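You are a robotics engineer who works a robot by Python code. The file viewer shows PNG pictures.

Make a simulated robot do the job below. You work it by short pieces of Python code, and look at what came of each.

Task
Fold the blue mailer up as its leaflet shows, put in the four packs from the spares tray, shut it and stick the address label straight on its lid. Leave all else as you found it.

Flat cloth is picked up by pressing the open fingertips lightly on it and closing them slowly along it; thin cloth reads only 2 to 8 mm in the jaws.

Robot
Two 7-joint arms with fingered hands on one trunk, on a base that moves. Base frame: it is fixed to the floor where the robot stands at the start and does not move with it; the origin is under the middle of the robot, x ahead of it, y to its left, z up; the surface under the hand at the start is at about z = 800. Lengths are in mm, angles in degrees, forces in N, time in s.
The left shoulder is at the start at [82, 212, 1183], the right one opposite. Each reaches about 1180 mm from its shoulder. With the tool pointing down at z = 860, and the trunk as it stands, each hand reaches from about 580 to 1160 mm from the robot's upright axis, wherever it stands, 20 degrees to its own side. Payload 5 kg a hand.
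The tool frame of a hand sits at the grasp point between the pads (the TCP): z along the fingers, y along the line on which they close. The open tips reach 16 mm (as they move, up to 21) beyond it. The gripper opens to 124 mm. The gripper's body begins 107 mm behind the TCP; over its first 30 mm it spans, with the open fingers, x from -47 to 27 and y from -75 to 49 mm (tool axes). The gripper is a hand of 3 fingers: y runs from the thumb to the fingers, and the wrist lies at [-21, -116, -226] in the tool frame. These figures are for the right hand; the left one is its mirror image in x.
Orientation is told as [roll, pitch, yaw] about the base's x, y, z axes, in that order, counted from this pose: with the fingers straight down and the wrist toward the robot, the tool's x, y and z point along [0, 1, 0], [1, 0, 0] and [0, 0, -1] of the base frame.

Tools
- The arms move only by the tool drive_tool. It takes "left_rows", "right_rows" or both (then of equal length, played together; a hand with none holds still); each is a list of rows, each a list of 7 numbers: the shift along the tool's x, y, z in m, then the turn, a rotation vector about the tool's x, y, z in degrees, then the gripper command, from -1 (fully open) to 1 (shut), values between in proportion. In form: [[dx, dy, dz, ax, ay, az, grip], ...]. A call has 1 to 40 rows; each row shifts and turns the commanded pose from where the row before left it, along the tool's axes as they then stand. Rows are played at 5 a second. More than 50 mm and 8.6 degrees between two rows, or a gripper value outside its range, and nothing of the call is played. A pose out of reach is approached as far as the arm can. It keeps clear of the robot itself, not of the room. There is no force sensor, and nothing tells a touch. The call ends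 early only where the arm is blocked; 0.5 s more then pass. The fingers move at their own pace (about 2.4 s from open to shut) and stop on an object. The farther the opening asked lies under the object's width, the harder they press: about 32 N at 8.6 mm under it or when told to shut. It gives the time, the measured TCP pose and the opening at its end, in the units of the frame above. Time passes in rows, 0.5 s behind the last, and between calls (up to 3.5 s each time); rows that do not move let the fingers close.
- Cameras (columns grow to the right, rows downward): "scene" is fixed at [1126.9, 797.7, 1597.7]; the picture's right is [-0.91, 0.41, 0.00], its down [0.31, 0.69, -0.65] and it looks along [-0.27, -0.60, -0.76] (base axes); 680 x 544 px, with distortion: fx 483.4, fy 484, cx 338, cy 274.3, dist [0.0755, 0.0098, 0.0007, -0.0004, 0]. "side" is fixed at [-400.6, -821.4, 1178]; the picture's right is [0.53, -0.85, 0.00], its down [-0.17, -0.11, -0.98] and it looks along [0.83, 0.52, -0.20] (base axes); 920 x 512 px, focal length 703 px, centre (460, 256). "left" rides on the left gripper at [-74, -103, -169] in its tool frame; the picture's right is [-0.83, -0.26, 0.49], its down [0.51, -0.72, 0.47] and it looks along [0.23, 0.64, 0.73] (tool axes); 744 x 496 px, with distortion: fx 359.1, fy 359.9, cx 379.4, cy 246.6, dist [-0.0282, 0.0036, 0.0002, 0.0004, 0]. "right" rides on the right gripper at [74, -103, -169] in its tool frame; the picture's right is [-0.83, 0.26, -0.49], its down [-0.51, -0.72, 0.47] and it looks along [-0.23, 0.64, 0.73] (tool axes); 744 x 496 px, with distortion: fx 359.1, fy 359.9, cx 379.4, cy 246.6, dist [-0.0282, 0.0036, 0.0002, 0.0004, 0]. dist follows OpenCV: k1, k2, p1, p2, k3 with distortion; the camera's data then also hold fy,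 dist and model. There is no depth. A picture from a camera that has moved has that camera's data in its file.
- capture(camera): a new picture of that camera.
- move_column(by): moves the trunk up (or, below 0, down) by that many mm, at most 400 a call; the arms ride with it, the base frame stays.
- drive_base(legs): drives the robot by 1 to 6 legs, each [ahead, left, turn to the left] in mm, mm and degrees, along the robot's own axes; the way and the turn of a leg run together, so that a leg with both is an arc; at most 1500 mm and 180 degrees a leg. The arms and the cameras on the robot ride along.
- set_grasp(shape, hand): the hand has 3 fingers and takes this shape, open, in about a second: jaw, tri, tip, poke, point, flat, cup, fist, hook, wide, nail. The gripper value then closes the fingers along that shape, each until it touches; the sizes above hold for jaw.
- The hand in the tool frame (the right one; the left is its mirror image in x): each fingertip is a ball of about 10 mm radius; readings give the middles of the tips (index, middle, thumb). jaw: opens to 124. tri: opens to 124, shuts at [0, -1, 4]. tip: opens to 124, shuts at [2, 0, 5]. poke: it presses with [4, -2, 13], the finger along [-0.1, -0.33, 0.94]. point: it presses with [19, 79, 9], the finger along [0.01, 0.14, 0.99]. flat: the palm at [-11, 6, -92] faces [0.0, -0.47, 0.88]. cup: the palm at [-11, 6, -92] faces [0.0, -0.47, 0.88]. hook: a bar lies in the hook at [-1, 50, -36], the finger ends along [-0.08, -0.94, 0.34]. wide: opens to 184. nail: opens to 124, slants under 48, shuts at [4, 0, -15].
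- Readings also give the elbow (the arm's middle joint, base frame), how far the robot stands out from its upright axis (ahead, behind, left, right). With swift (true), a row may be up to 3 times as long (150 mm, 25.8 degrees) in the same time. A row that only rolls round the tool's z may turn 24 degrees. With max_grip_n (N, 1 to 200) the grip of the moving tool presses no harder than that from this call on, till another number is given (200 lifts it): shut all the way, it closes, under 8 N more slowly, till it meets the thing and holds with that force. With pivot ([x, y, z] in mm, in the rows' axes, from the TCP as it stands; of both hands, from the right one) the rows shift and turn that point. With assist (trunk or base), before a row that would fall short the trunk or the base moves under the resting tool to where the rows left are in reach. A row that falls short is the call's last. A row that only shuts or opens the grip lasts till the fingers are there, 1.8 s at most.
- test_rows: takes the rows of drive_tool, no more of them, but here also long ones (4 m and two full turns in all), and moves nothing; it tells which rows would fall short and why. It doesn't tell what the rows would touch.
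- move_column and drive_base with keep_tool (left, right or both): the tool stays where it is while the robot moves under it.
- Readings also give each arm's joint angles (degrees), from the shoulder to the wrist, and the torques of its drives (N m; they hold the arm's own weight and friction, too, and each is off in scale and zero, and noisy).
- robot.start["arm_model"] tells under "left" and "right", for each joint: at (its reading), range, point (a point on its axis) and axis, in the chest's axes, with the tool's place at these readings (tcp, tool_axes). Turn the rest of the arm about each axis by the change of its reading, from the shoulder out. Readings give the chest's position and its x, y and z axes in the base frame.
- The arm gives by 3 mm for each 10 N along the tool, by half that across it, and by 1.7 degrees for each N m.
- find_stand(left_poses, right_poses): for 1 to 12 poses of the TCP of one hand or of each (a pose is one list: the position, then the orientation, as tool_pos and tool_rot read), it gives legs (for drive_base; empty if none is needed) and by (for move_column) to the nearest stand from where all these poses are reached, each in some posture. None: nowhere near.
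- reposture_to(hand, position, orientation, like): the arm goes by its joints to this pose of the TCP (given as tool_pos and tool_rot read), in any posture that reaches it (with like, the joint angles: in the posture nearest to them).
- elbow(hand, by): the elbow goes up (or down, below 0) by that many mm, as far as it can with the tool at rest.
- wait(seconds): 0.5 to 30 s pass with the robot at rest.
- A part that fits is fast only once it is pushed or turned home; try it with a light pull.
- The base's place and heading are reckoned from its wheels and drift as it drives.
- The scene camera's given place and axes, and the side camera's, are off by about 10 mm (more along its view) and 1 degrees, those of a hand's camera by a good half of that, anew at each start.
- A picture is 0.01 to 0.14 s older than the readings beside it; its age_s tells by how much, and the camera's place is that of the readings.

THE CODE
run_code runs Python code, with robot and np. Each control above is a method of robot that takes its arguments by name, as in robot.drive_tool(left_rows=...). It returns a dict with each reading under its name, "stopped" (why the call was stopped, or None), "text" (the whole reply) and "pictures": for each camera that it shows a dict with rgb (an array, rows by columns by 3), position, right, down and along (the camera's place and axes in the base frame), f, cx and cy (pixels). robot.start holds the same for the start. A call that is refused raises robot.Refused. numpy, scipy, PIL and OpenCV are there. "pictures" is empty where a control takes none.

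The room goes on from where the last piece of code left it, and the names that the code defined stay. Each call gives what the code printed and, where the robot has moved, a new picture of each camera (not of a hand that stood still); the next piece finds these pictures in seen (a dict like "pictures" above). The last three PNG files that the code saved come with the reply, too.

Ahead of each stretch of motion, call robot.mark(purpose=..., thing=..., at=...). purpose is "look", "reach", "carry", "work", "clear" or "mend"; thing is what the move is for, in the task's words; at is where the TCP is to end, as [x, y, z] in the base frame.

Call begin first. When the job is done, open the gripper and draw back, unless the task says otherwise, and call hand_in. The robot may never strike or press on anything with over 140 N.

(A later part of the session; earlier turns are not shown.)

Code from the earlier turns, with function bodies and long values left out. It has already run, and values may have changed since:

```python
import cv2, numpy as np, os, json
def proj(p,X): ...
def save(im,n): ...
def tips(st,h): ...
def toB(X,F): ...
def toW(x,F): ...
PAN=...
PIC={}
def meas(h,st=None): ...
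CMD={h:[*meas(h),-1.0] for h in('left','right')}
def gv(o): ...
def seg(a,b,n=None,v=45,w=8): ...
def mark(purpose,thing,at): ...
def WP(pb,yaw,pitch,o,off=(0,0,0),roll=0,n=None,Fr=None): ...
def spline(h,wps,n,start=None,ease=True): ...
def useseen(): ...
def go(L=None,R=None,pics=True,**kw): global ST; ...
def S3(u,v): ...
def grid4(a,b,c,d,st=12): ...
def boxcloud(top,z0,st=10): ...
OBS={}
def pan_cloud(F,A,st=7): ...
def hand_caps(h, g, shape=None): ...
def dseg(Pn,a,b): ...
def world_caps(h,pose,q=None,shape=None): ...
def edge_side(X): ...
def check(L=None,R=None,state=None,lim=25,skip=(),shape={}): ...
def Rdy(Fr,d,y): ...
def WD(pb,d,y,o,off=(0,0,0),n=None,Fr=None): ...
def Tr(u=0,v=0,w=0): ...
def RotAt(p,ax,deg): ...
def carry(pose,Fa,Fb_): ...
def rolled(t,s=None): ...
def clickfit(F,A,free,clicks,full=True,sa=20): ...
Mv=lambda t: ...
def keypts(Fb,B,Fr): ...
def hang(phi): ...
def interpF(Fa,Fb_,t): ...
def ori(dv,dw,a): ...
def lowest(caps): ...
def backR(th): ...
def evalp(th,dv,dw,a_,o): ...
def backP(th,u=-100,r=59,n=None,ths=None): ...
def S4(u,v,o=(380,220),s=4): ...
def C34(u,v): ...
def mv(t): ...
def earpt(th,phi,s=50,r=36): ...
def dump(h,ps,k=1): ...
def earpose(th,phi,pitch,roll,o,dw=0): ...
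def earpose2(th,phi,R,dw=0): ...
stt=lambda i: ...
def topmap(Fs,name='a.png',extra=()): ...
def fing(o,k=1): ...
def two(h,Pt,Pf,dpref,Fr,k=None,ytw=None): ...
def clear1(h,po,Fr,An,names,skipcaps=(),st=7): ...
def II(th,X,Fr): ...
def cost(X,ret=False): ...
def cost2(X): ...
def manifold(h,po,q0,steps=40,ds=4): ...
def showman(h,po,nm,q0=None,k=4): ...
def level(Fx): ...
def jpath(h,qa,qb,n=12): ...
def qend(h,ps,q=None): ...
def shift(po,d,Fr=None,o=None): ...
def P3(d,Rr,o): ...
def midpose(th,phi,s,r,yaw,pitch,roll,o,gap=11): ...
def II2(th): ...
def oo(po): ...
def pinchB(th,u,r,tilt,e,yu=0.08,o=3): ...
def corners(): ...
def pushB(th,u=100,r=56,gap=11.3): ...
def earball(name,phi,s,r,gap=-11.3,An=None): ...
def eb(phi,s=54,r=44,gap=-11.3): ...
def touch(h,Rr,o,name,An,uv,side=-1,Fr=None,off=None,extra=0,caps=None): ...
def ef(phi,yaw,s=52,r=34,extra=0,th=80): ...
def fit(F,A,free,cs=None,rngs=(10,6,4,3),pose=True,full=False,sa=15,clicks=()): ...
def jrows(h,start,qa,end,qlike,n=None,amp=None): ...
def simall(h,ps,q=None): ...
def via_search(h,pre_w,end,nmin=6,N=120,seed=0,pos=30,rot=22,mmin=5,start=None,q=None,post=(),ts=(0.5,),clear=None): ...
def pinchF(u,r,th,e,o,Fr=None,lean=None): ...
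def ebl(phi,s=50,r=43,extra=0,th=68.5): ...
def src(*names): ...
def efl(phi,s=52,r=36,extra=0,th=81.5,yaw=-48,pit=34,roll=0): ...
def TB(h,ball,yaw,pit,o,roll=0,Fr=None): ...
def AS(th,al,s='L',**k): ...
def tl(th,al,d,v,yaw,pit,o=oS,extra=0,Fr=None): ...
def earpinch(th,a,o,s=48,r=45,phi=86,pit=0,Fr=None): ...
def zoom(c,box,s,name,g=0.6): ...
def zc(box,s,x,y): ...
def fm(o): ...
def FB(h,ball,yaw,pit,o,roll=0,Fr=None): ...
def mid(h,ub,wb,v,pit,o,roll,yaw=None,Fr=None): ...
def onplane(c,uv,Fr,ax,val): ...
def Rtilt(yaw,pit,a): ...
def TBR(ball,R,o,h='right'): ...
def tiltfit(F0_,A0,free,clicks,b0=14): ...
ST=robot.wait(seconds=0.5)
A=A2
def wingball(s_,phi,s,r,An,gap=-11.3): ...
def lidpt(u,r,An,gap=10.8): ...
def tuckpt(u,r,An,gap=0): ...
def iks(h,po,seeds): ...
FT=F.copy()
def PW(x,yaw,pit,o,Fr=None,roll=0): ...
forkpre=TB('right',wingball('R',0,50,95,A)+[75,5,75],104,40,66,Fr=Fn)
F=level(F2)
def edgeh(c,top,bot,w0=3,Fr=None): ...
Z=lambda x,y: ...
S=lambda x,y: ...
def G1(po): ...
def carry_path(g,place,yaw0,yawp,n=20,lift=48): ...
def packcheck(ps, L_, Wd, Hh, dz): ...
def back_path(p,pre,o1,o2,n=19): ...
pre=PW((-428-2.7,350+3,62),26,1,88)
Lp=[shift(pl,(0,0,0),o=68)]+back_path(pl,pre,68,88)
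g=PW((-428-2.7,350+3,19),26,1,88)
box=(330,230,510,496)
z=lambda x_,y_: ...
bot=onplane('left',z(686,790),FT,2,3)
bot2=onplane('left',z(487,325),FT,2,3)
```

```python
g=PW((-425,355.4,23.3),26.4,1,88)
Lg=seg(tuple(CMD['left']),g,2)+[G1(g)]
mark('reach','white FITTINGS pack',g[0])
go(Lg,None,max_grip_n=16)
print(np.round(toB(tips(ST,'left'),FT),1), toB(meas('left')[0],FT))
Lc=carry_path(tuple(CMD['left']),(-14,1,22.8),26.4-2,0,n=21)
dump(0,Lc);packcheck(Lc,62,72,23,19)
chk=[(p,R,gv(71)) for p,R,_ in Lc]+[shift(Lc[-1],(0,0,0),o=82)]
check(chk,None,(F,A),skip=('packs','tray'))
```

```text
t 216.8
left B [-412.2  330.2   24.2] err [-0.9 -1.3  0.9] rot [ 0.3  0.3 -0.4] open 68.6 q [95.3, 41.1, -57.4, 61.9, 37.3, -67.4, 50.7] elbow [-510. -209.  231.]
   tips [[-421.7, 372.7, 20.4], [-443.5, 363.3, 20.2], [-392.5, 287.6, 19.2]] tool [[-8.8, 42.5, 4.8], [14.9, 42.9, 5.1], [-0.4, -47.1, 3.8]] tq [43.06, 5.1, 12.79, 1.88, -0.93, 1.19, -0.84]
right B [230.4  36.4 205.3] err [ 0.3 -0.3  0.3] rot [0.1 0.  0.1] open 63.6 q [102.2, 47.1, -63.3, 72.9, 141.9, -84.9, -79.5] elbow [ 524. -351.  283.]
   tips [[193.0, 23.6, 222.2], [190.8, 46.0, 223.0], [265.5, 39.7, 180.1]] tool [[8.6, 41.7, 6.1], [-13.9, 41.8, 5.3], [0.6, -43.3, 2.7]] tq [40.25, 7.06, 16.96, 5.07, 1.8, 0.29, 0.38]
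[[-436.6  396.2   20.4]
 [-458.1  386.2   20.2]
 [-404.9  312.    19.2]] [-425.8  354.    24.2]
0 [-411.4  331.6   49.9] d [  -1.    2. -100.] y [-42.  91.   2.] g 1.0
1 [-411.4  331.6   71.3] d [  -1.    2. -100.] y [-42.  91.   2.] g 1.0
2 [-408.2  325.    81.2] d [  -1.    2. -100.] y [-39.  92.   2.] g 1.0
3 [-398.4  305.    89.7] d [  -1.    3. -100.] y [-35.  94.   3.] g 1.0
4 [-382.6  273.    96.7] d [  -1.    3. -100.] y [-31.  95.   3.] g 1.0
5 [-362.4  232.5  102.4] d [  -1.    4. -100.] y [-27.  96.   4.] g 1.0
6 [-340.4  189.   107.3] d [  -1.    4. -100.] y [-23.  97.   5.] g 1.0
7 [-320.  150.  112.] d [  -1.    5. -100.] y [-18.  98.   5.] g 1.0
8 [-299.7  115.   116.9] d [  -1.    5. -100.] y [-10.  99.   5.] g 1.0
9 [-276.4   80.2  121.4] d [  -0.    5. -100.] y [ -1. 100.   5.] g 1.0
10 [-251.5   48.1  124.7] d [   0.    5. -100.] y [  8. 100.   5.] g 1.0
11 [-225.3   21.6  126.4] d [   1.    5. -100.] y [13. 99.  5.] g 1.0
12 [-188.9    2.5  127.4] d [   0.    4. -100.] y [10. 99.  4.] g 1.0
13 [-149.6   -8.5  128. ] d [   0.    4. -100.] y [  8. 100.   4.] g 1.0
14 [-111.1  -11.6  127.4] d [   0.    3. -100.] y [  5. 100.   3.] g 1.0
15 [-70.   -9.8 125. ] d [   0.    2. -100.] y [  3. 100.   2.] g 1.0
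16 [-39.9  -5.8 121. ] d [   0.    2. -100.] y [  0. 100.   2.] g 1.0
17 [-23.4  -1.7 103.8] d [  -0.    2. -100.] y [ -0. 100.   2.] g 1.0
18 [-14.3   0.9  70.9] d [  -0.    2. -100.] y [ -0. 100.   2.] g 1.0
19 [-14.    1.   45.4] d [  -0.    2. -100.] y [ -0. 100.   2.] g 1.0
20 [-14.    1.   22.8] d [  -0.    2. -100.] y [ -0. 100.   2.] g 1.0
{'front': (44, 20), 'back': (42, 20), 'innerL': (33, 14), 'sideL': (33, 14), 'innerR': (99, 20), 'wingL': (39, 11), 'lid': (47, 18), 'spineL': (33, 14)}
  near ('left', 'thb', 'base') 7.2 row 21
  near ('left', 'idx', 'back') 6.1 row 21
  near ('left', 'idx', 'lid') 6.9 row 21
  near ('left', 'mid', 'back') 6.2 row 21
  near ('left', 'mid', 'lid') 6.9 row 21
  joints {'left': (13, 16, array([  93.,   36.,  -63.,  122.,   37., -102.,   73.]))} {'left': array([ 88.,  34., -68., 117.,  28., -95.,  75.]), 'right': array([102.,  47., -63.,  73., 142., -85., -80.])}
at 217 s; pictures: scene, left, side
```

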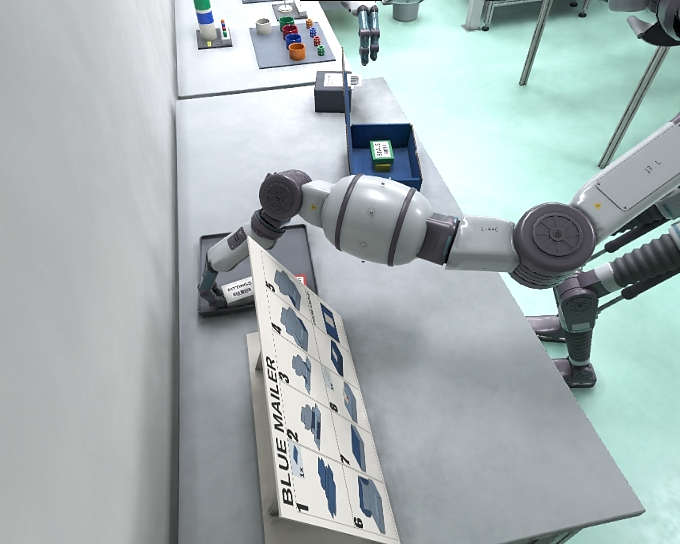

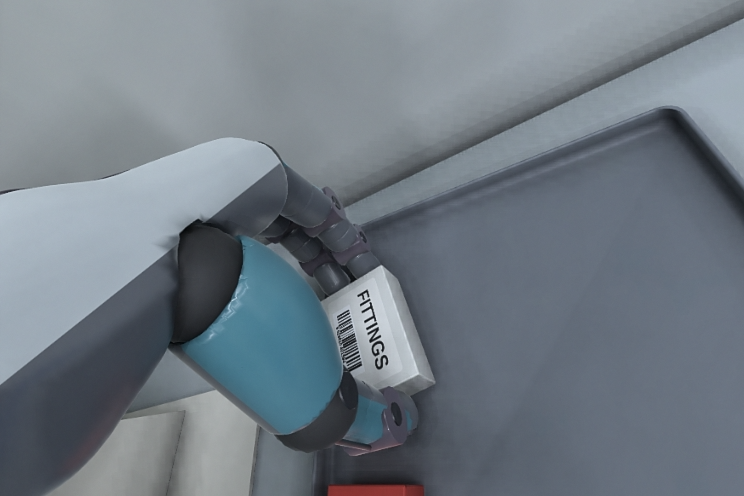

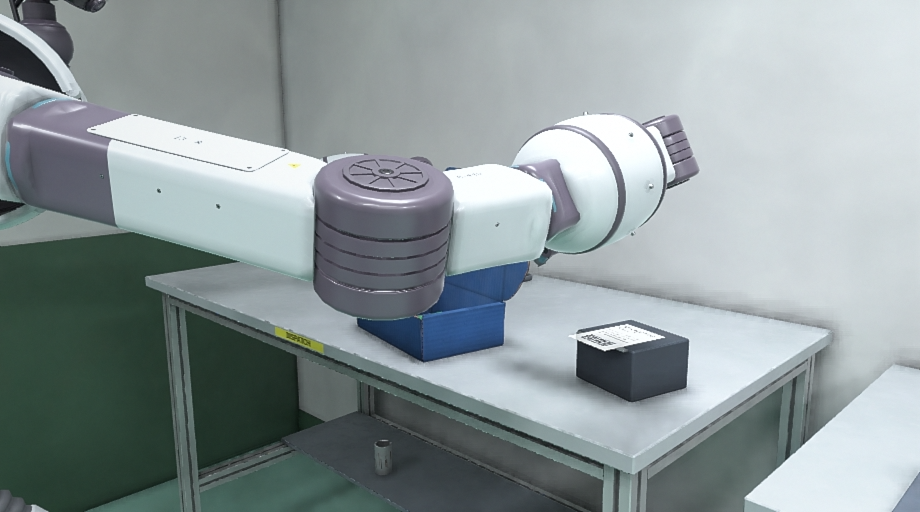

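```python
useseen();box=(340,115,430,190);zoom('scene',box,10,'a',0.7)
for p in [(10,-25,26),(10,25,26),(10,-25,49),(10,25,49),(90,-25,49),(90,25,49)]:
    uv=proj(PIC['scene'],toW(p,F));print(p,np.round((uv-np.array(box[:2])+.5)*10))
```

```text
(10, -25, 26) [519. 493.]
(10, 25, 26) [332. 496.]
(10, -25, 49) [526. 420.]
(10, 25, 49) [336. 422.]
(90, -25, 49) [503. 245.]
(90, 25, 49) [320. 248.]
at 217 s; pictures: a.png
```

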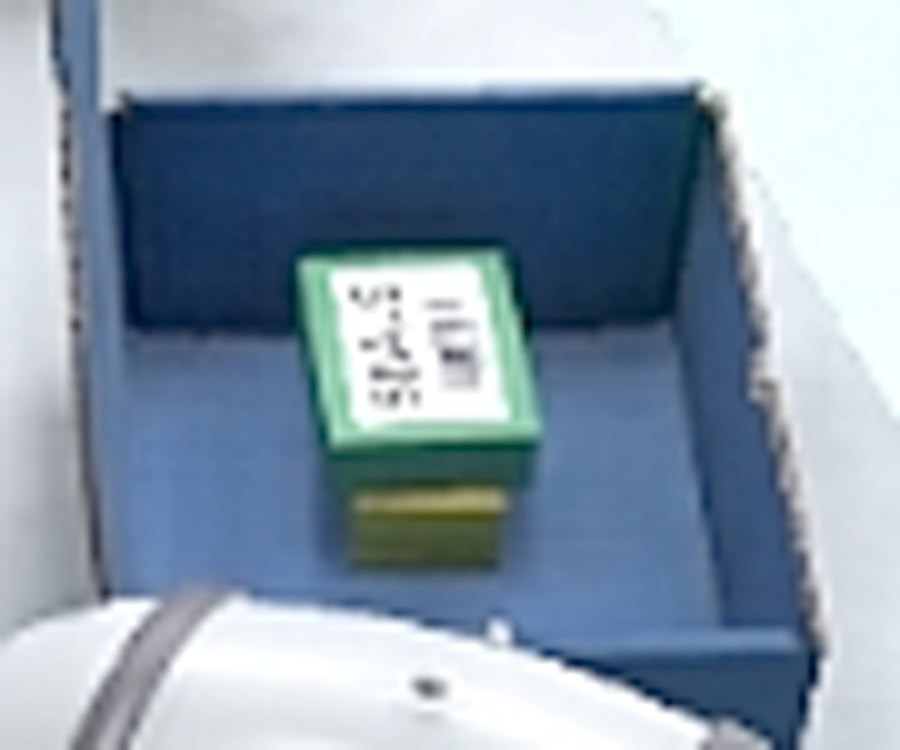

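```python
Lc=carry_path(tuple(CMD['left']),(-44,1,24.3),26.4-2,0,n=20)
packcheck(Lc,62,72,23,21)
chk=[(p,R,gv(71)) for p,R,_ in Lc]+[shift(Lc[-1],(0,0,0),o=82)]
check(chk,None,(F,A),skip=('packs','tray'))
mark('carry','white FITTINGS pack into the mailer',Lc[-1][0])
go(Lc,None)
```

```text
{'front': (44, 20), 'back': (42, 20), 'innerL': (30, 15), 'sideL': (29, 15), 'innerR': (129, 20), 'wingL': (37, 11), 'lid': (47, 18), 'spineL': (29, 15)}
  near ('left', 'idx', 'back') 6.0 row 21
  near ('left', 'idx', 'lid') 6.5 row 21
  near ('left', 'mid', 'back') 6.3 row 21
  near ('left', 'mid', 'lid') 6.5 row 21
  joints {'left': (15, 16, array([  92.,   40.,  -62.,  123.,   38., -100.,   72.]))} {'left': array([ 87.,  38., -67., 118.,  29., -94.,  74.]), 'right': array([102.,  47., -63.,  73., 142., -85., -80.])}
t 222.0
left B [-41.7  -3.1  23.9] err [ 2.3 -4.1 -0.4] rot [ 0.3 -0.1 -0.4] open 65.0 q [86.5, 37.7, -67.2, 119.2, 28.6, -93.6, 74.4] elbow [-487. -230.  165.]
   tips [[-32.6, 39.5, 20.1], [-57.3, 39.0, 19.4], [-42.0, -47.9, 19.9]] tool [[-8.8, 42.5, 4.8], [15.9, 41.8, 5.4], [-0.1, -44.9, 3.0]] tq [34.0, -0.35, 14.45, 2.26, -1.47, 0.83, -0.85]
right B [230.4  36.5 205.2] err [ 0.4 -0.2  0.2] rot [0.1 0.  0.1] open 63.6 q [102.3, 47.1, -63.2, 73.0, 141.9, -85.0, -79.4] elbow [ 523. -352.  280.]
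   tips [[193.0, 23.7, 222.1], [190.9, 46.1, 222.9], [265.6, 39.9, 180.0]] tool [[8.6, 41.7, 6.1], [-13.9, 41.8, 5.3], [0.6, -43.3, 2.7]] tq [39.75, 6.6, 16.97, 4.92, 1.81, 0.24, 0.35]
at 222 s; pictures: scene, left, side
```

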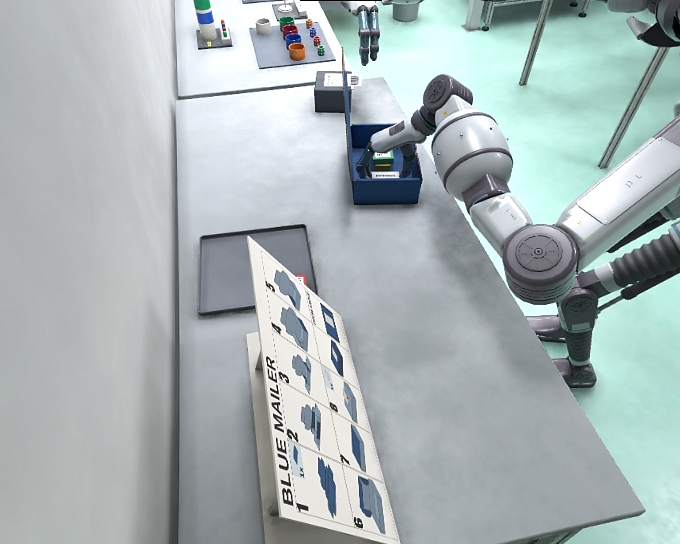

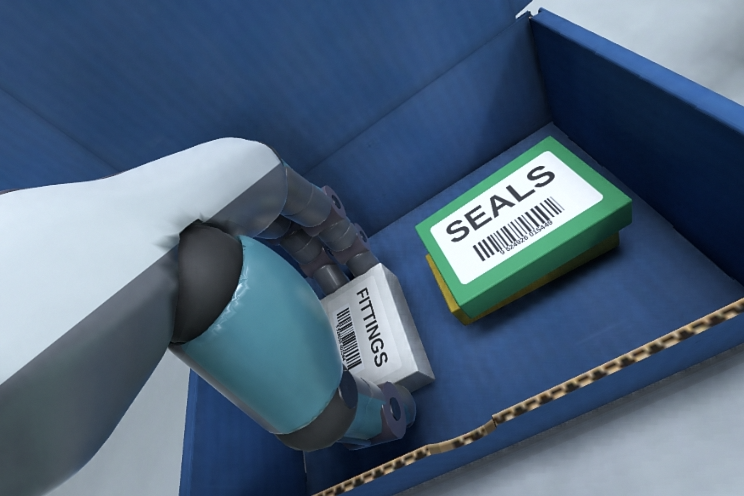

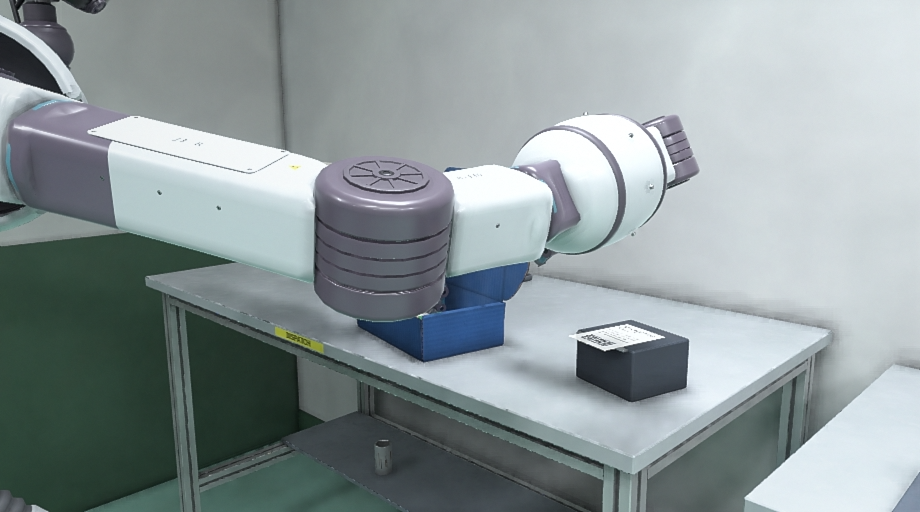

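```python
pl=Lc[-1]
pre=PW((-408.5+2,248.3+2.5,60),9.6,1,80)
def back_path2(p,pre,o1,o2,n=17):
    pb=toB(p[0],F);gb=toB(pre[0],F)
    W=[shift(p,(0,0,48),o=o1),WP((pb[0]-14,pb[1]-10,112),-2,1,o1),WP((-140,-16,122),-5,2,o1),WP((-238,20,122),-3,3,o2),WP((-325,115,108),3,3,o2),shift(pre,(3,-12,18)),pre]
    return spline('left',W,n,start=shift(p,(0,0,0),o=o1))
Lp=[shift(pl,(0,0,0),o=81)]+back_path2(pl,pre,81,80)
g=PW((-406.5,250.8,20),9.6,1,80)
print(len(Lp))
check(Lp+seg(pre,g,2),None,(F,A),lim=50,skip=('packs','tray'))
mark('reach','red FUSES pack in the spares tray',pre[0])
go(Lp,None)
```

```text
18
  near ('left', 'idx', 'back') 6.3 row 0
  near ('left', 'idx', 'lid') 6.8 row 0
  near ('left', 'mid', 'back') 6.5 row 0
  near ('left', 'mid', 'lid') 6.8 row 0
  near ('left', 'idx', 'table') 7.5 row 19
  near ('left', 'mid', 'table') 7.5 row 19
  near ('left', 'thb', 'table') 5.7 row 19
  joints {'left': (16, 7, array([ 88.,  56., -57., 128.,  43., -88.,  64.]))} {'left': array([ 87.,  54., -56.,  85.,  45., -65.,  44.]), 'right': array([102.,  47., -63.,  73., 142., -85., -79.])}
t 226.9
left B [-395.2  223.3   60.1] err [ 0.9 -3.2  0.1] rot [ 0.1  0.  -0.4] open 80.7 q [89.4, 55.5, -55.2, 87.2, 47.0, -67.5, 43.3] elbow [-608. -292.  244.]
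   tips [[-392.5, 273.7, 56.7], [-416.8, 270.7, 55.5], [-388.2, 171.9, 54.8]] tool [[-9.2, 49.5, 4.4], [15.3, 49.7, 5.6], [-0.2, -52.0, 4.3]] tq [35.35, 8.25, 15.25, 0.5, -0.63, 1.46, -0.87]
right B [230.3  36.8 205.2] err [0.3 0.1 0.2] rot [0.1 0.  0.1] open 63.6 q [102.2, 47.1, -63.3, 73.0, 141.9, -84.9, -79.5] elbow [ 523. -355.  282.]
   tips [[192.9, 24.0, 222.1], [190.8, 46.4, 222.9], [265.5, 40.1, 180.0]] tool [[8.6, 41.7, 6.1], [-13.9, 41.8, 5.3], [0.6, -43.3, 2.7]] tq [39.41, 6.76, 17.01, 4.81, 1.86, 0.17, 0.37]
at 227 s; pictures: scene, left, side
```

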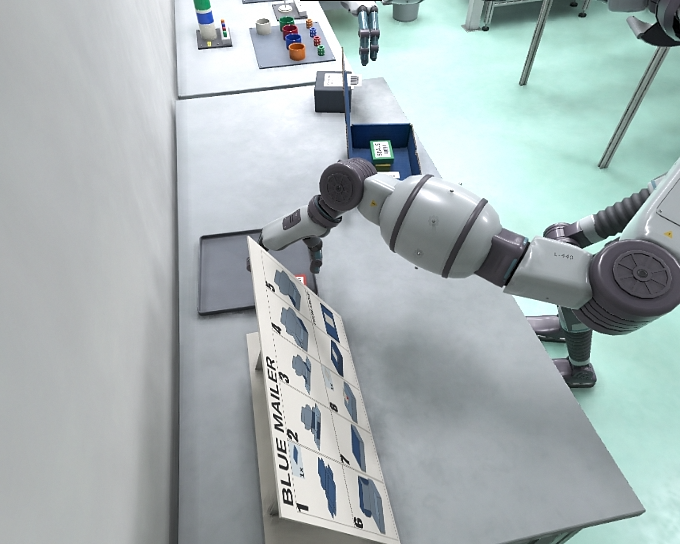

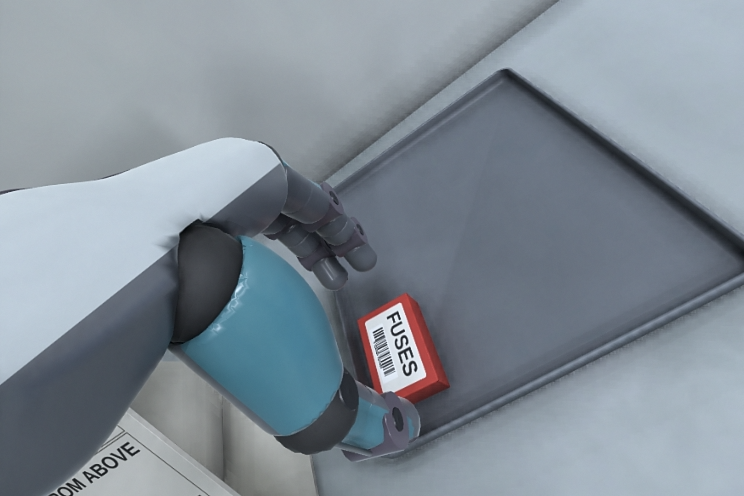

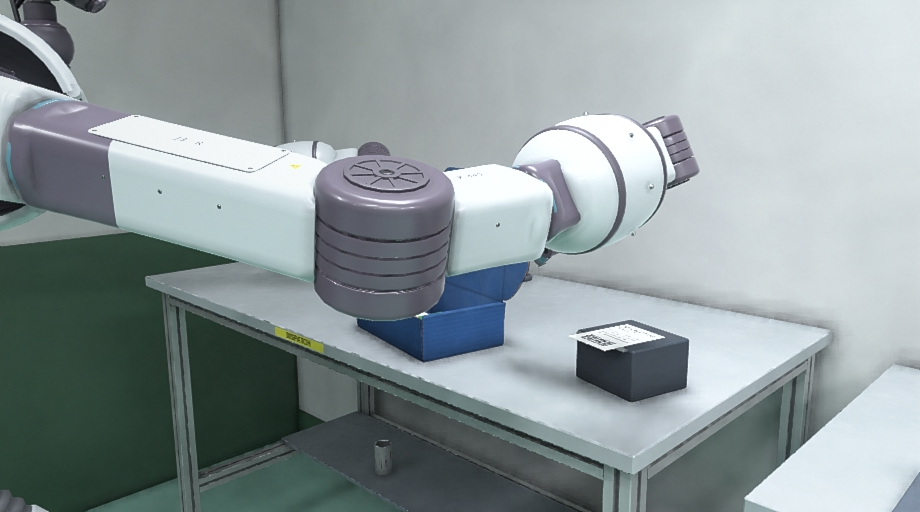

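```python
useseen()
box=(335,270,515,470);zoom('left',box,5,'a',0.8)
print(np.round(toB(tips(ST,'left'),FT),1), toB(meas('left')[0],FT))
```

```text
[[-404.4  298.1   56.7]
 [-428.6  294.4   55.5]
 [-397.   196.5   54.8]] [-405.6  247.7   60.1]
at 227 s; pictures: a.png
```

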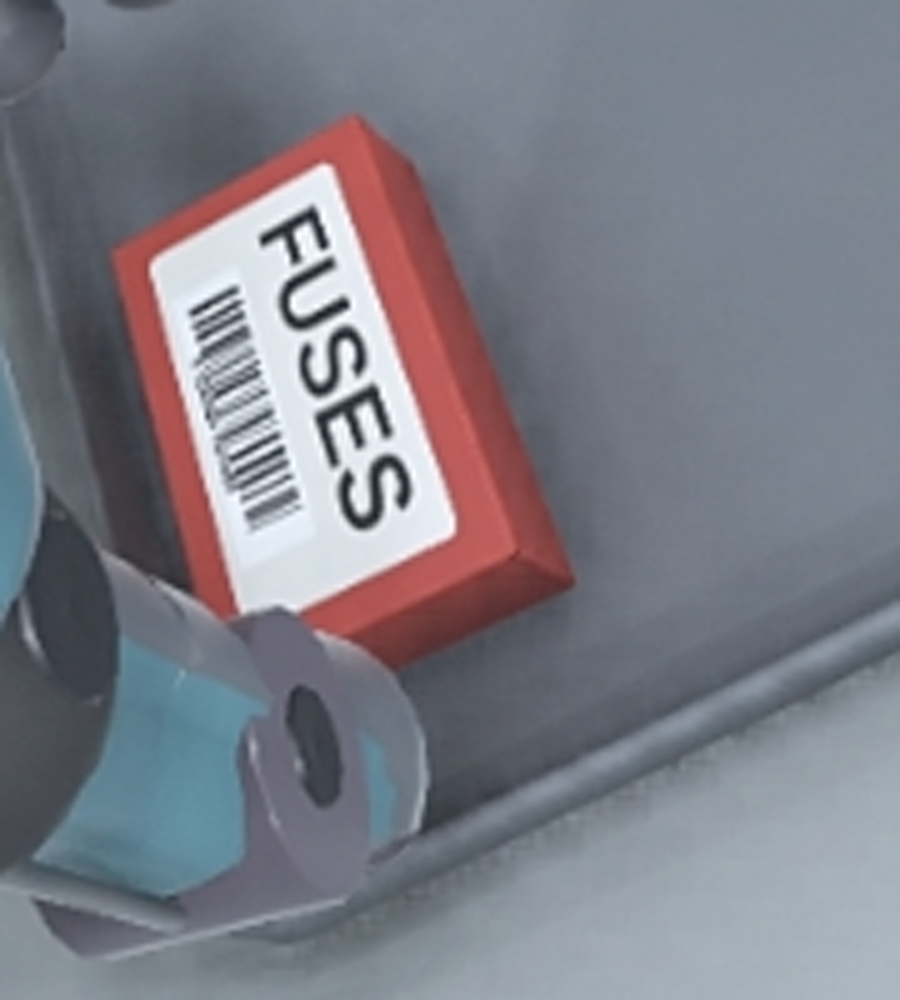

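```python
z=lambda x_,y_: zc(box,5,x_,y_)
print('bottom',onplane('left',z(576,583),FT,2,3),onplane('left',z(414,165),FT,2,3))
for h in(22,24):
    c1,c2,c3=[onplane('left',z(*p),FT,2,h) for p in((111,254),(358,113),(519,552))]
    d=c2-c3;print(h,c1,c2,c3,'centre',(c1+c3)/2,'L',np.linalg.norm(d),'W',np.linalg.norm(c2-c1),'yaw',np.degrees(np.arctan2(-d[0],d[1])),np.degrees(np.arctan2((c2-c1)[1],(c2-c1)[0])))
for h in(10,13,16):
  print('rim inner top',h,[np.round(onplane('left',z(*p),FT,2,h)) for p in((430,838),(650,728),(895,602))])
print('floor edge',[np.round(onplane('left',z(*p),FT,2,3)) for p in((450,765),(650,660),(895,540))])
print('outer bottom',[np.round(onplane('left',z(*p),FT,2,0)) for p in((450,868),(650,765),(895,640))])
```

```text
bottom [-385.1  219.     3. ] [-394.8  282.     3. ]
22 [-436.4  275.3   22. ] [-394.5  282.1   22. ] [-385.   218.8   22. ] centre [-410.7  247.    22. ] L 64.03288890260335 W 42.381535325115834 yaw 8.552599688412384 9.188279858055923
24 [-435.2  274.1   24. ] [-393.8  280.8   24. ] [-384.3  218.1   24. ] centre [-409.8  246.1   24. ] L 63.40533128418349 W 41.96617291012224 yaw 8.552599688412418 9.18827985805592
rim inner top 10 [array([-407.,  194.,   10.]), array([-378.,  200.,   10.]), array([-348.,  206.,   10.])]
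rim inner top 13 [array([-406.,  193.,   13.]), array([-377.,  199.,   13.]), array([-347.,  205.,   13.])]
rim inner top 16 [array([-405.,  193.,   16.]), array([-376.,  198.,   16.]), array([-347.,  204.,   16.])]
floor edge [array([-406.,  202.,    3.]), array([-378.,  208.,    3.]), array([-346.,  214.,    3.])]
outer bottom [array([-410.,  192.,    0.]), array([-382.,  198.,    0.]), array([-351.,  204.,    0.])]
at 227 s; pictures: none, as the robot has not moved
```

```python
g=PW((-409.7,255,21.6),9.2,-1,76)
Lg=seg(tuple(CMD['left']),shift(g,(0,0,16)),1)+[g,G1(g)]
mark('reach','red FUSES pack',g[0])
go(Lg,None,max_grip_n=16)
print(np.round(toB(tips(ST,'left'),FT),1), toB(meas('left')[0],FT))
```

```text
t 229.0
left B [-397.3  228.3   21. ] err [ 1.8 -2.5 -0.6] rot [0.3 0.3 0. ] open 57.9 q [88.5, 53.9, -56.8, 83.5, 47.3, -65.4, 42.4] elbow [-597. -286.  234.]
   tips [[-393.8, 266.6, 16.2], [-418.8, 264.7, 16.3], [-391.9, 187.6, 19.0]] tool [[-8.5, 37.6, 4.3], [16.5, 39.0, 4.3], [-0.1, -41.0, 2.5]] tq [36.46, 9.26, 15.52, 1.22, -0.73, 1.44, -0.86]
right B [230.4  36.5 205.2] err [ 0.4 -0.2  0.2] rot [0.1 0.  0.1] open 63.6 q [102.2, 47.1, -63.3, 72.9, 141.9, -84.9, -79.5] elbow [ 523. -355.  282.]
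   tips [[193.0, 23.7, 222.1], [190.9, 46.1, 222.9], [265.6, 39.9, 180.0]] tool [[8.6, 41.7, 6.1], [-13.9, 41.8, 5.3], [0.6, -43.3, 2.7]] tq [40.37, 6.88, 16.79, 4.87, 1.78, 0.24, 0.39]
[[-405.5  291.    16.2]
 [-430.4  288.3   16.3]
 [-401.2  212.1   19. ]] [-407.8  252.5   21. ]
at 229 s; pictures: scene, left, side
```

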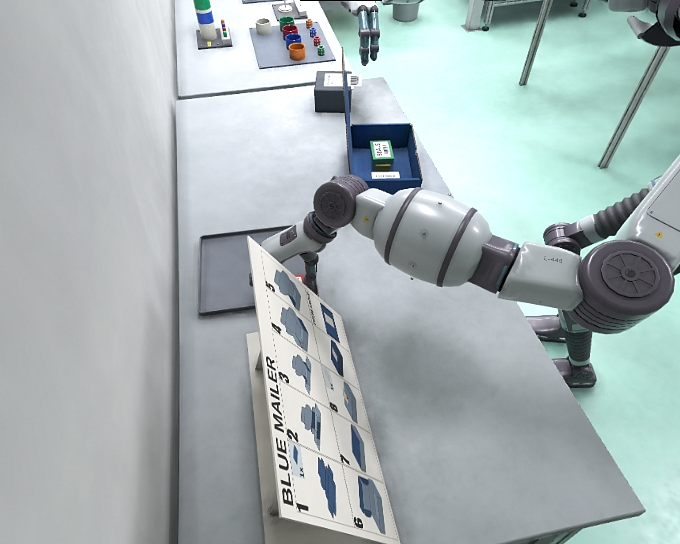

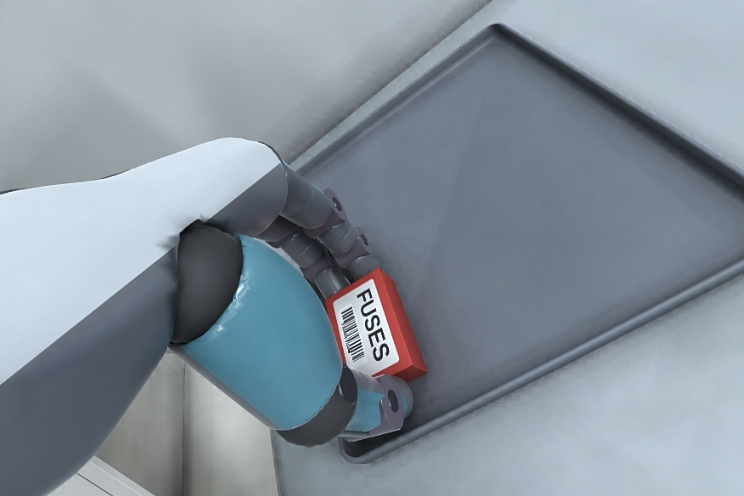

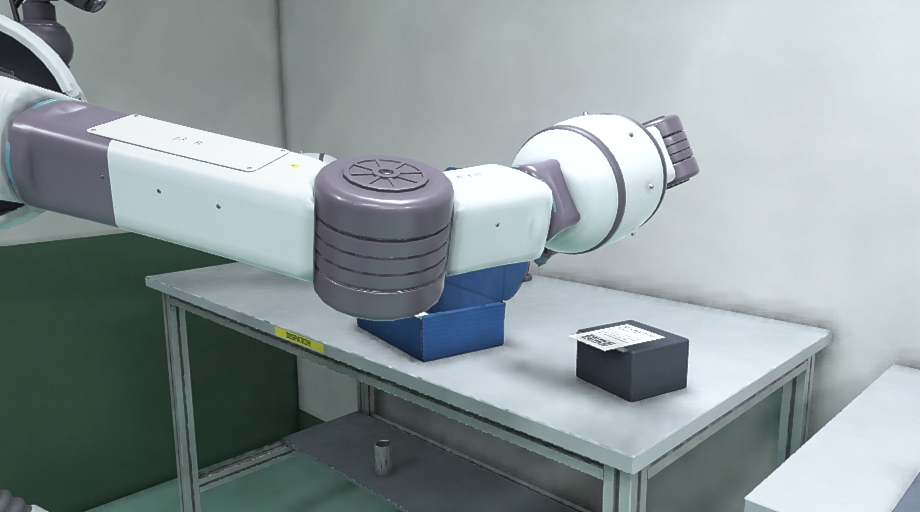

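```python
g=tuple(CMD['left']);place=(-44,1,43.6)
W=[shift(g,(0,0,44)),WP((-345,150,108),4,1,0),WP((-240,32,126),-6,3,0),WP((-145,-10,128),-4,2,0),WP((place[0]-20,place[1]-6,120),0,0,0),WP((place[0],place[1],place[2]+36),0,-1,0),WP(place,0,-1,0)]
Lc=spline('left',[G1(w) for w in W],18,start=G1(g));print(len(Lc))
packcheck(Lc,52,66,20,18)
chk=[(p,R,gv(62)) for p,R,_ in Lc]+[shift(Lc[-1],(0,0,0),o=76)]
check(chk,None,(F,A),lim=45,skip=('packs','tray'))
mark('carry','red FUSES pack into the mailer',Lc[-1][0])
go(Lc,None)
```

```text
18
{'front': (48, 17), 'back': (47, 17), 'innerL': (32, 13), 'sideL': (33, 13), 'innerR': (134, 17), 'wingL': (43, 9), 'lid': (50, 16), 'spineL': (32, 13)}
  near ('left', 'idx', 'lid') 7.8 row 18
  near ('left', 'mid', 'lid') 8.0 row 18
  joints {'left': (15, 14, array([  93.,   39.,  -62.,  122.,   38., -100.,   73.]))} {'left': array([ 89.,  37., -66., 118.,  33., -95.,  74.]), 'right': array([102.,  47., -63.,  73., 142., -85., -80.])}
t 233.1
left B [-43.3  -4.1  41.9] err [ 0.7 -5.1 -1.7] rot [ 0.4  0.1 -0.2] open 58.0 q [88.3, 37.4, -66.5, 119.0, 32.4, -95.6, 74.0] elbow [-483. -221.  176.]
   tips [[-35.4, 34.0, 36.5], [-59.6, 34.9, 37.2], [-43.1, -43.7, 39.1]] tool [[-7.7, 38.2, 5.0], [16.5, 39.0, 4.3], [-0.3, -39.6, 3.2]] tq [33.23, -0.61, 14.42, 2.15, -1.41, 0.88, -0.87]
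right B [230.3  36.5 205.4] err [ 0.3 -0.3  0.4] rot [0.1 0.  0.1] open 63.6 q [102.2, 47.1, -63.3, 73.0, 141.9, -84.9, -79.5] elbow [ 523. -355.  282.]
   tips [[192.9, 23.6, 222.3], [190.8, 46.0, 223.1], [265.5, 39.8, 180.2]] tool [[8.6, 41.7, 6.1], [-13.9, 41.8, 5.3], [0.6, -43.3, 2.7]] tq [39.87, 6.85, 17.0, 4.55, 1.84, 0.21, 0.35]
at 233 s; pictures: scene, left, side
```

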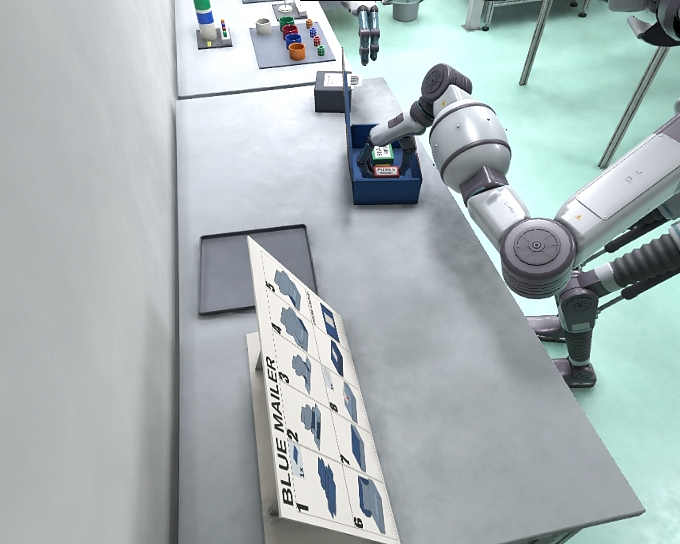

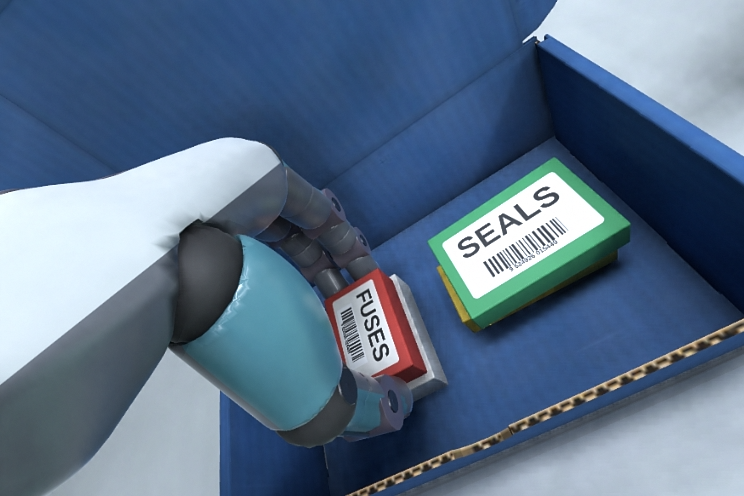

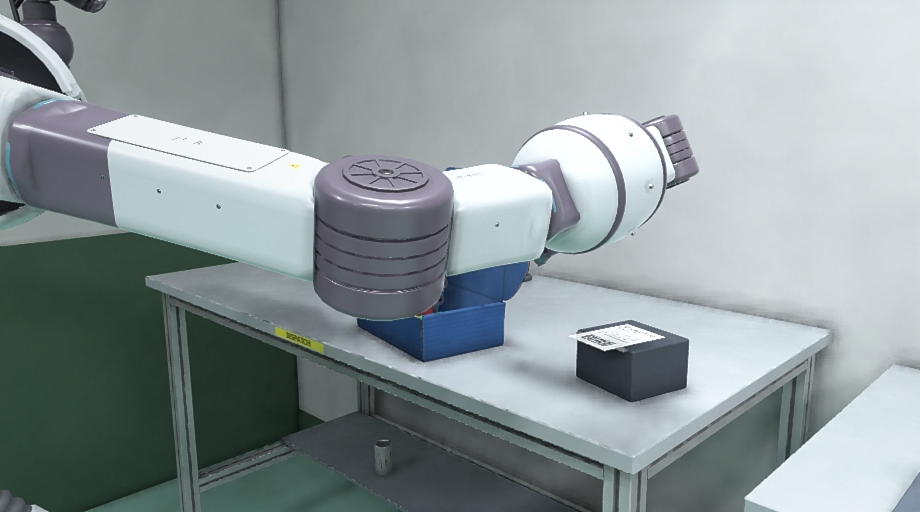

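```python
useseen()
import glob;print(sorted(glob.glob('*.png')))
src_pts=np.float32([[248.5,236.5],[341.5,316],[403,553],[280,517]])
M=cv2.getPerspectiveTransform(src_pts,np.float32([[1500,0],[1500,800],[0,800],[0,0]]))
save(cv2.warpPerspective(PIC['scene']['rgb'],M,(1500,800),flags=cv2.INTER_CUBIC),'a.png')
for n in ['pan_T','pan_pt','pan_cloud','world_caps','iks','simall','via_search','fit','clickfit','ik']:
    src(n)
print(PAN)
print('forkpre',forkpre)
```

```text
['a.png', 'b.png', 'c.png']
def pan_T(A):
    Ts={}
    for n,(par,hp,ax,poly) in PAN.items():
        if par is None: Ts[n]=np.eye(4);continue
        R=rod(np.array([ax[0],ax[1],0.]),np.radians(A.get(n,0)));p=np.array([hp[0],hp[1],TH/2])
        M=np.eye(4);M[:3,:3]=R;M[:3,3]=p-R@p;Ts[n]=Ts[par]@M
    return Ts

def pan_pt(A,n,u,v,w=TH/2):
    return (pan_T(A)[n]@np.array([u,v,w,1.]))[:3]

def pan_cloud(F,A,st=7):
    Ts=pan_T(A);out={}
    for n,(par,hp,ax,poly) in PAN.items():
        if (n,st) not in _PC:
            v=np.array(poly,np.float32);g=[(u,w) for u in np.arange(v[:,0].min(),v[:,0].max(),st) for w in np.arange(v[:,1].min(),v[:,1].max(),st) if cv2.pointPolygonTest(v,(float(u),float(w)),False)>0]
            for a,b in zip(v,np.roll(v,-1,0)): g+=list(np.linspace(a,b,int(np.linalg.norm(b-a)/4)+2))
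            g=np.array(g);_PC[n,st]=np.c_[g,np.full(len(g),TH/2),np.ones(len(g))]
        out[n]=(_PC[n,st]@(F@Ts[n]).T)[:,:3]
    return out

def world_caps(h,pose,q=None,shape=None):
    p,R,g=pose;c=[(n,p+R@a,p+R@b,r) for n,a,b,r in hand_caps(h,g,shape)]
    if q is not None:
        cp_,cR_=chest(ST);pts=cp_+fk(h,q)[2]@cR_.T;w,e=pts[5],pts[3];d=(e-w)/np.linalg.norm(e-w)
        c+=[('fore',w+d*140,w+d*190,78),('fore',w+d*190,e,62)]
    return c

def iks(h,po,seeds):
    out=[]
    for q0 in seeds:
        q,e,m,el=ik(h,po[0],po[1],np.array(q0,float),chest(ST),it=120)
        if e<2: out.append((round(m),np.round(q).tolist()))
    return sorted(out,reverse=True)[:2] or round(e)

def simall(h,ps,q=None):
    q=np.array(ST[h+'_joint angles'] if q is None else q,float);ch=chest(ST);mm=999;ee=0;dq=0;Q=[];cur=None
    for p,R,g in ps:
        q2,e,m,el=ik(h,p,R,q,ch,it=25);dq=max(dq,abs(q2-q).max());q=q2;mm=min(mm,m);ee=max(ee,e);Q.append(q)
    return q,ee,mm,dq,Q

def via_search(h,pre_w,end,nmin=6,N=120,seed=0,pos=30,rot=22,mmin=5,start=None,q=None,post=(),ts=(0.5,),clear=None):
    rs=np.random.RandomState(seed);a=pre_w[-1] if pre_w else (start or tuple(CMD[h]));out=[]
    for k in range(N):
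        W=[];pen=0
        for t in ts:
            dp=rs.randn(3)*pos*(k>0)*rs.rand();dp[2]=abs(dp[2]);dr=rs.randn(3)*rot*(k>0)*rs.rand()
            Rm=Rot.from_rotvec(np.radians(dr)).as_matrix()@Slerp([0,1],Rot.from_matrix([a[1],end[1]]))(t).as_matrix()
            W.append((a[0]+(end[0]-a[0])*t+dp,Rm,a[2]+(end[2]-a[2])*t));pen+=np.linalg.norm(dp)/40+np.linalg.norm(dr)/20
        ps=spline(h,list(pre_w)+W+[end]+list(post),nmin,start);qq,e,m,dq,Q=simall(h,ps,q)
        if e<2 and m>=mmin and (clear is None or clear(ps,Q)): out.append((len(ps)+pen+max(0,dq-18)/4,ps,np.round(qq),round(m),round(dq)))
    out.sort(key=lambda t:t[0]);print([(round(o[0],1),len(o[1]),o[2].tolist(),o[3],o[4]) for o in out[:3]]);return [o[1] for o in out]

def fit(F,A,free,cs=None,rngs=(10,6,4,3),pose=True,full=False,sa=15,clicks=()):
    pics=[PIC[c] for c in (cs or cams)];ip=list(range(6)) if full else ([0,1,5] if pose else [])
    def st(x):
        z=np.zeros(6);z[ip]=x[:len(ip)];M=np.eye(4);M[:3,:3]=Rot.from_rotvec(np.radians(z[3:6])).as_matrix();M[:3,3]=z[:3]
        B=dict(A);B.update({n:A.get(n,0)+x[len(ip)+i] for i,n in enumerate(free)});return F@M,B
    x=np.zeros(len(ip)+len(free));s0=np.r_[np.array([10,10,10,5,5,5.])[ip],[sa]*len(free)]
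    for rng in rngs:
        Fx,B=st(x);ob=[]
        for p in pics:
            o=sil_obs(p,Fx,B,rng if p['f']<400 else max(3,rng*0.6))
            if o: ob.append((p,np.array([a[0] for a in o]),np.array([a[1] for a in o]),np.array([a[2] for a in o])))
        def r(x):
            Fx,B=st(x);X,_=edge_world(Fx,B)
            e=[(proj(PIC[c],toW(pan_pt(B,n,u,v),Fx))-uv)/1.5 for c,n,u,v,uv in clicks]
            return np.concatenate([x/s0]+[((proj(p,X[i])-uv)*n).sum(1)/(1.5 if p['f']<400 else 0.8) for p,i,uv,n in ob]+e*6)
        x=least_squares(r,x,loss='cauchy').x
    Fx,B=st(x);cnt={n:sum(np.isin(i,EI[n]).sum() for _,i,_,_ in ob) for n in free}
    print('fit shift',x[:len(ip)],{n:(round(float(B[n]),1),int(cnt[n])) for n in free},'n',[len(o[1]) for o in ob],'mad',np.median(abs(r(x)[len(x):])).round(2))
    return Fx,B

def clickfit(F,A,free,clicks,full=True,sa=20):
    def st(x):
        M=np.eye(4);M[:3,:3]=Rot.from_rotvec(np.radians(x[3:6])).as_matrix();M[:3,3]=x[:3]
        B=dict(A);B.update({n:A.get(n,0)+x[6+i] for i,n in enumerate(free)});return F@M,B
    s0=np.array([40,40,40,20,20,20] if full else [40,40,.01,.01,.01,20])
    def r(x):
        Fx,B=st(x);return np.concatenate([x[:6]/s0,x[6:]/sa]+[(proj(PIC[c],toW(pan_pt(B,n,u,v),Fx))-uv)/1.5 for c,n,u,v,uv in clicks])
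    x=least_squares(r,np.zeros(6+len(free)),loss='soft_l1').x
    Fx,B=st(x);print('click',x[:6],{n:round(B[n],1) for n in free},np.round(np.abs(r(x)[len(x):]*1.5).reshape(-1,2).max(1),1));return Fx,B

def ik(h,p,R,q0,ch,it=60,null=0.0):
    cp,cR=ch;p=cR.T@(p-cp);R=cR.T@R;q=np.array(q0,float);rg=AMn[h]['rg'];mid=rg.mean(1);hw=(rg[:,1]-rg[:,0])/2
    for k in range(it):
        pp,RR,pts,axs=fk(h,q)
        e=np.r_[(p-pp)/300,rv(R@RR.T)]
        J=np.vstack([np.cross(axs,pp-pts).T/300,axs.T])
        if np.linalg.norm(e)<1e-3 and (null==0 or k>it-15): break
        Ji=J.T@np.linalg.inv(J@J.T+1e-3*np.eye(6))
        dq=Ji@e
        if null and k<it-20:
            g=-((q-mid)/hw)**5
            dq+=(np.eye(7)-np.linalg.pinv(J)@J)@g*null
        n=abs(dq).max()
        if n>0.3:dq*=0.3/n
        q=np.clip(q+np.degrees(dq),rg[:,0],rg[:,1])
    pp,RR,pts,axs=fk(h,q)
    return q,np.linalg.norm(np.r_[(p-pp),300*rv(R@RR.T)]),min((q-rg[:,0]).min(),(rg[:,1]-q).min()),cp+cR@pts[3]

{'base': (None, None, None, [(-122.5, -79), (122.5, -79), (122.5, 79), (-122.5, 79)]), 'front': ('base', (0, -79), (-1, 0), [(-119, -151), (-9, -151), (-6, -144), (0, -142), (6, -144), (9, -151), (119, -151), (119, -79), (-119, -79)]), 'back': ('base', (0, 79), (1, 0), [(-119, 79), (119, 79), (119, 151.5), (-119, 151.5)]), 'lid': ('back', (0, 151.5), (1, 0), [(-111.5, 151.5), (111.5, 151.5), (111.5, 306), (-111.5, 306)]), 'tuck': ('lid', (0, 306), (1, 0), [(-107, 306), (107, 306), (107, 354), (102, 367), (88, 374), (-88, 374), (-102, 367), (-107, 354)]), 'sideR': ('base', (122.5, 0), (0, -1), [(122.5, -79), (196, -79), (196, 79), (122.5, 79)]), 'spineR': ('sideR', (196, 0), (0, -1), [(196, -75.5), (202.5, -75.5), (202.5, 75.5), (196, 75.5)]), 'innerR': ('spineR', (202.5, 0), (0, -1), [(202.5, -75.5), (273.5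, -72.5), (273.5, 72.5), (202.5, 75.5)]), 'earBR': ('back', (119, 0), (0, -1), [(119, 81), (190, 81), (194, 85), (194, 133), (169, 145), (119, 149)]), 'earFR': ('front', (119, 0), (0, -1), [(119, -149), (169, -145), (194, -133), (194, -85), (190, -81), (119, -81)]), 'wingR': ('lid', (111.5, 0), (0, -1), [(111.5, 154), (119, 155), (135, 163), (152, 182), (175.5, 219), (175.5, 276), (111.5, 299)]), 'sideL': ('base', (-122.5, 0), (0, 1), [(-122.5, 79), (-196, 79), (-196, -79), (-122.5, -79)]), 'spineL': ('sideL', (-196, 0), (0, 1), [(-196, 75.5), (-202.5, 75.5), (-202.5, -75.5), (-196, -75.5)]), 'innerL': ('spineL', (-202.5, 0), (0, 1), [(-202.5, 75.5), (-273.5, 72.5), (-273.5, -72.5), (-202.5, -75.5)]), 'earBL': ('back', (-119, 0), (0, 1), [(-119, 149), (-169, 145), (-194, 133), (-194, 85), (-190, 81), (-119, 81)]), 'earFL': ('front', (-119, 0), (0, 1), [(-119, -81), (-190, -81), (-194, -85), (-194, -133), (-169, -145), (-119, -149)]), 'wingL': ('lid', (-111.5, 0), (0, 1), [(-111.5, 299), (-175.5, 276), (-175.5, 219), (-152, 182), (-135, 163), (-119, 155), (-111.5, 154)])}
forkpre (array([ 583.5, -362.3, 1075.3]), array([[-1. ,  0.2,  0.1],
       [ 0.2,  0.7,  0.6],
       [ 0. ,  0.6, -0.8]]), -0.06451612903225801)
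at 233 s; pictures: a.png
```

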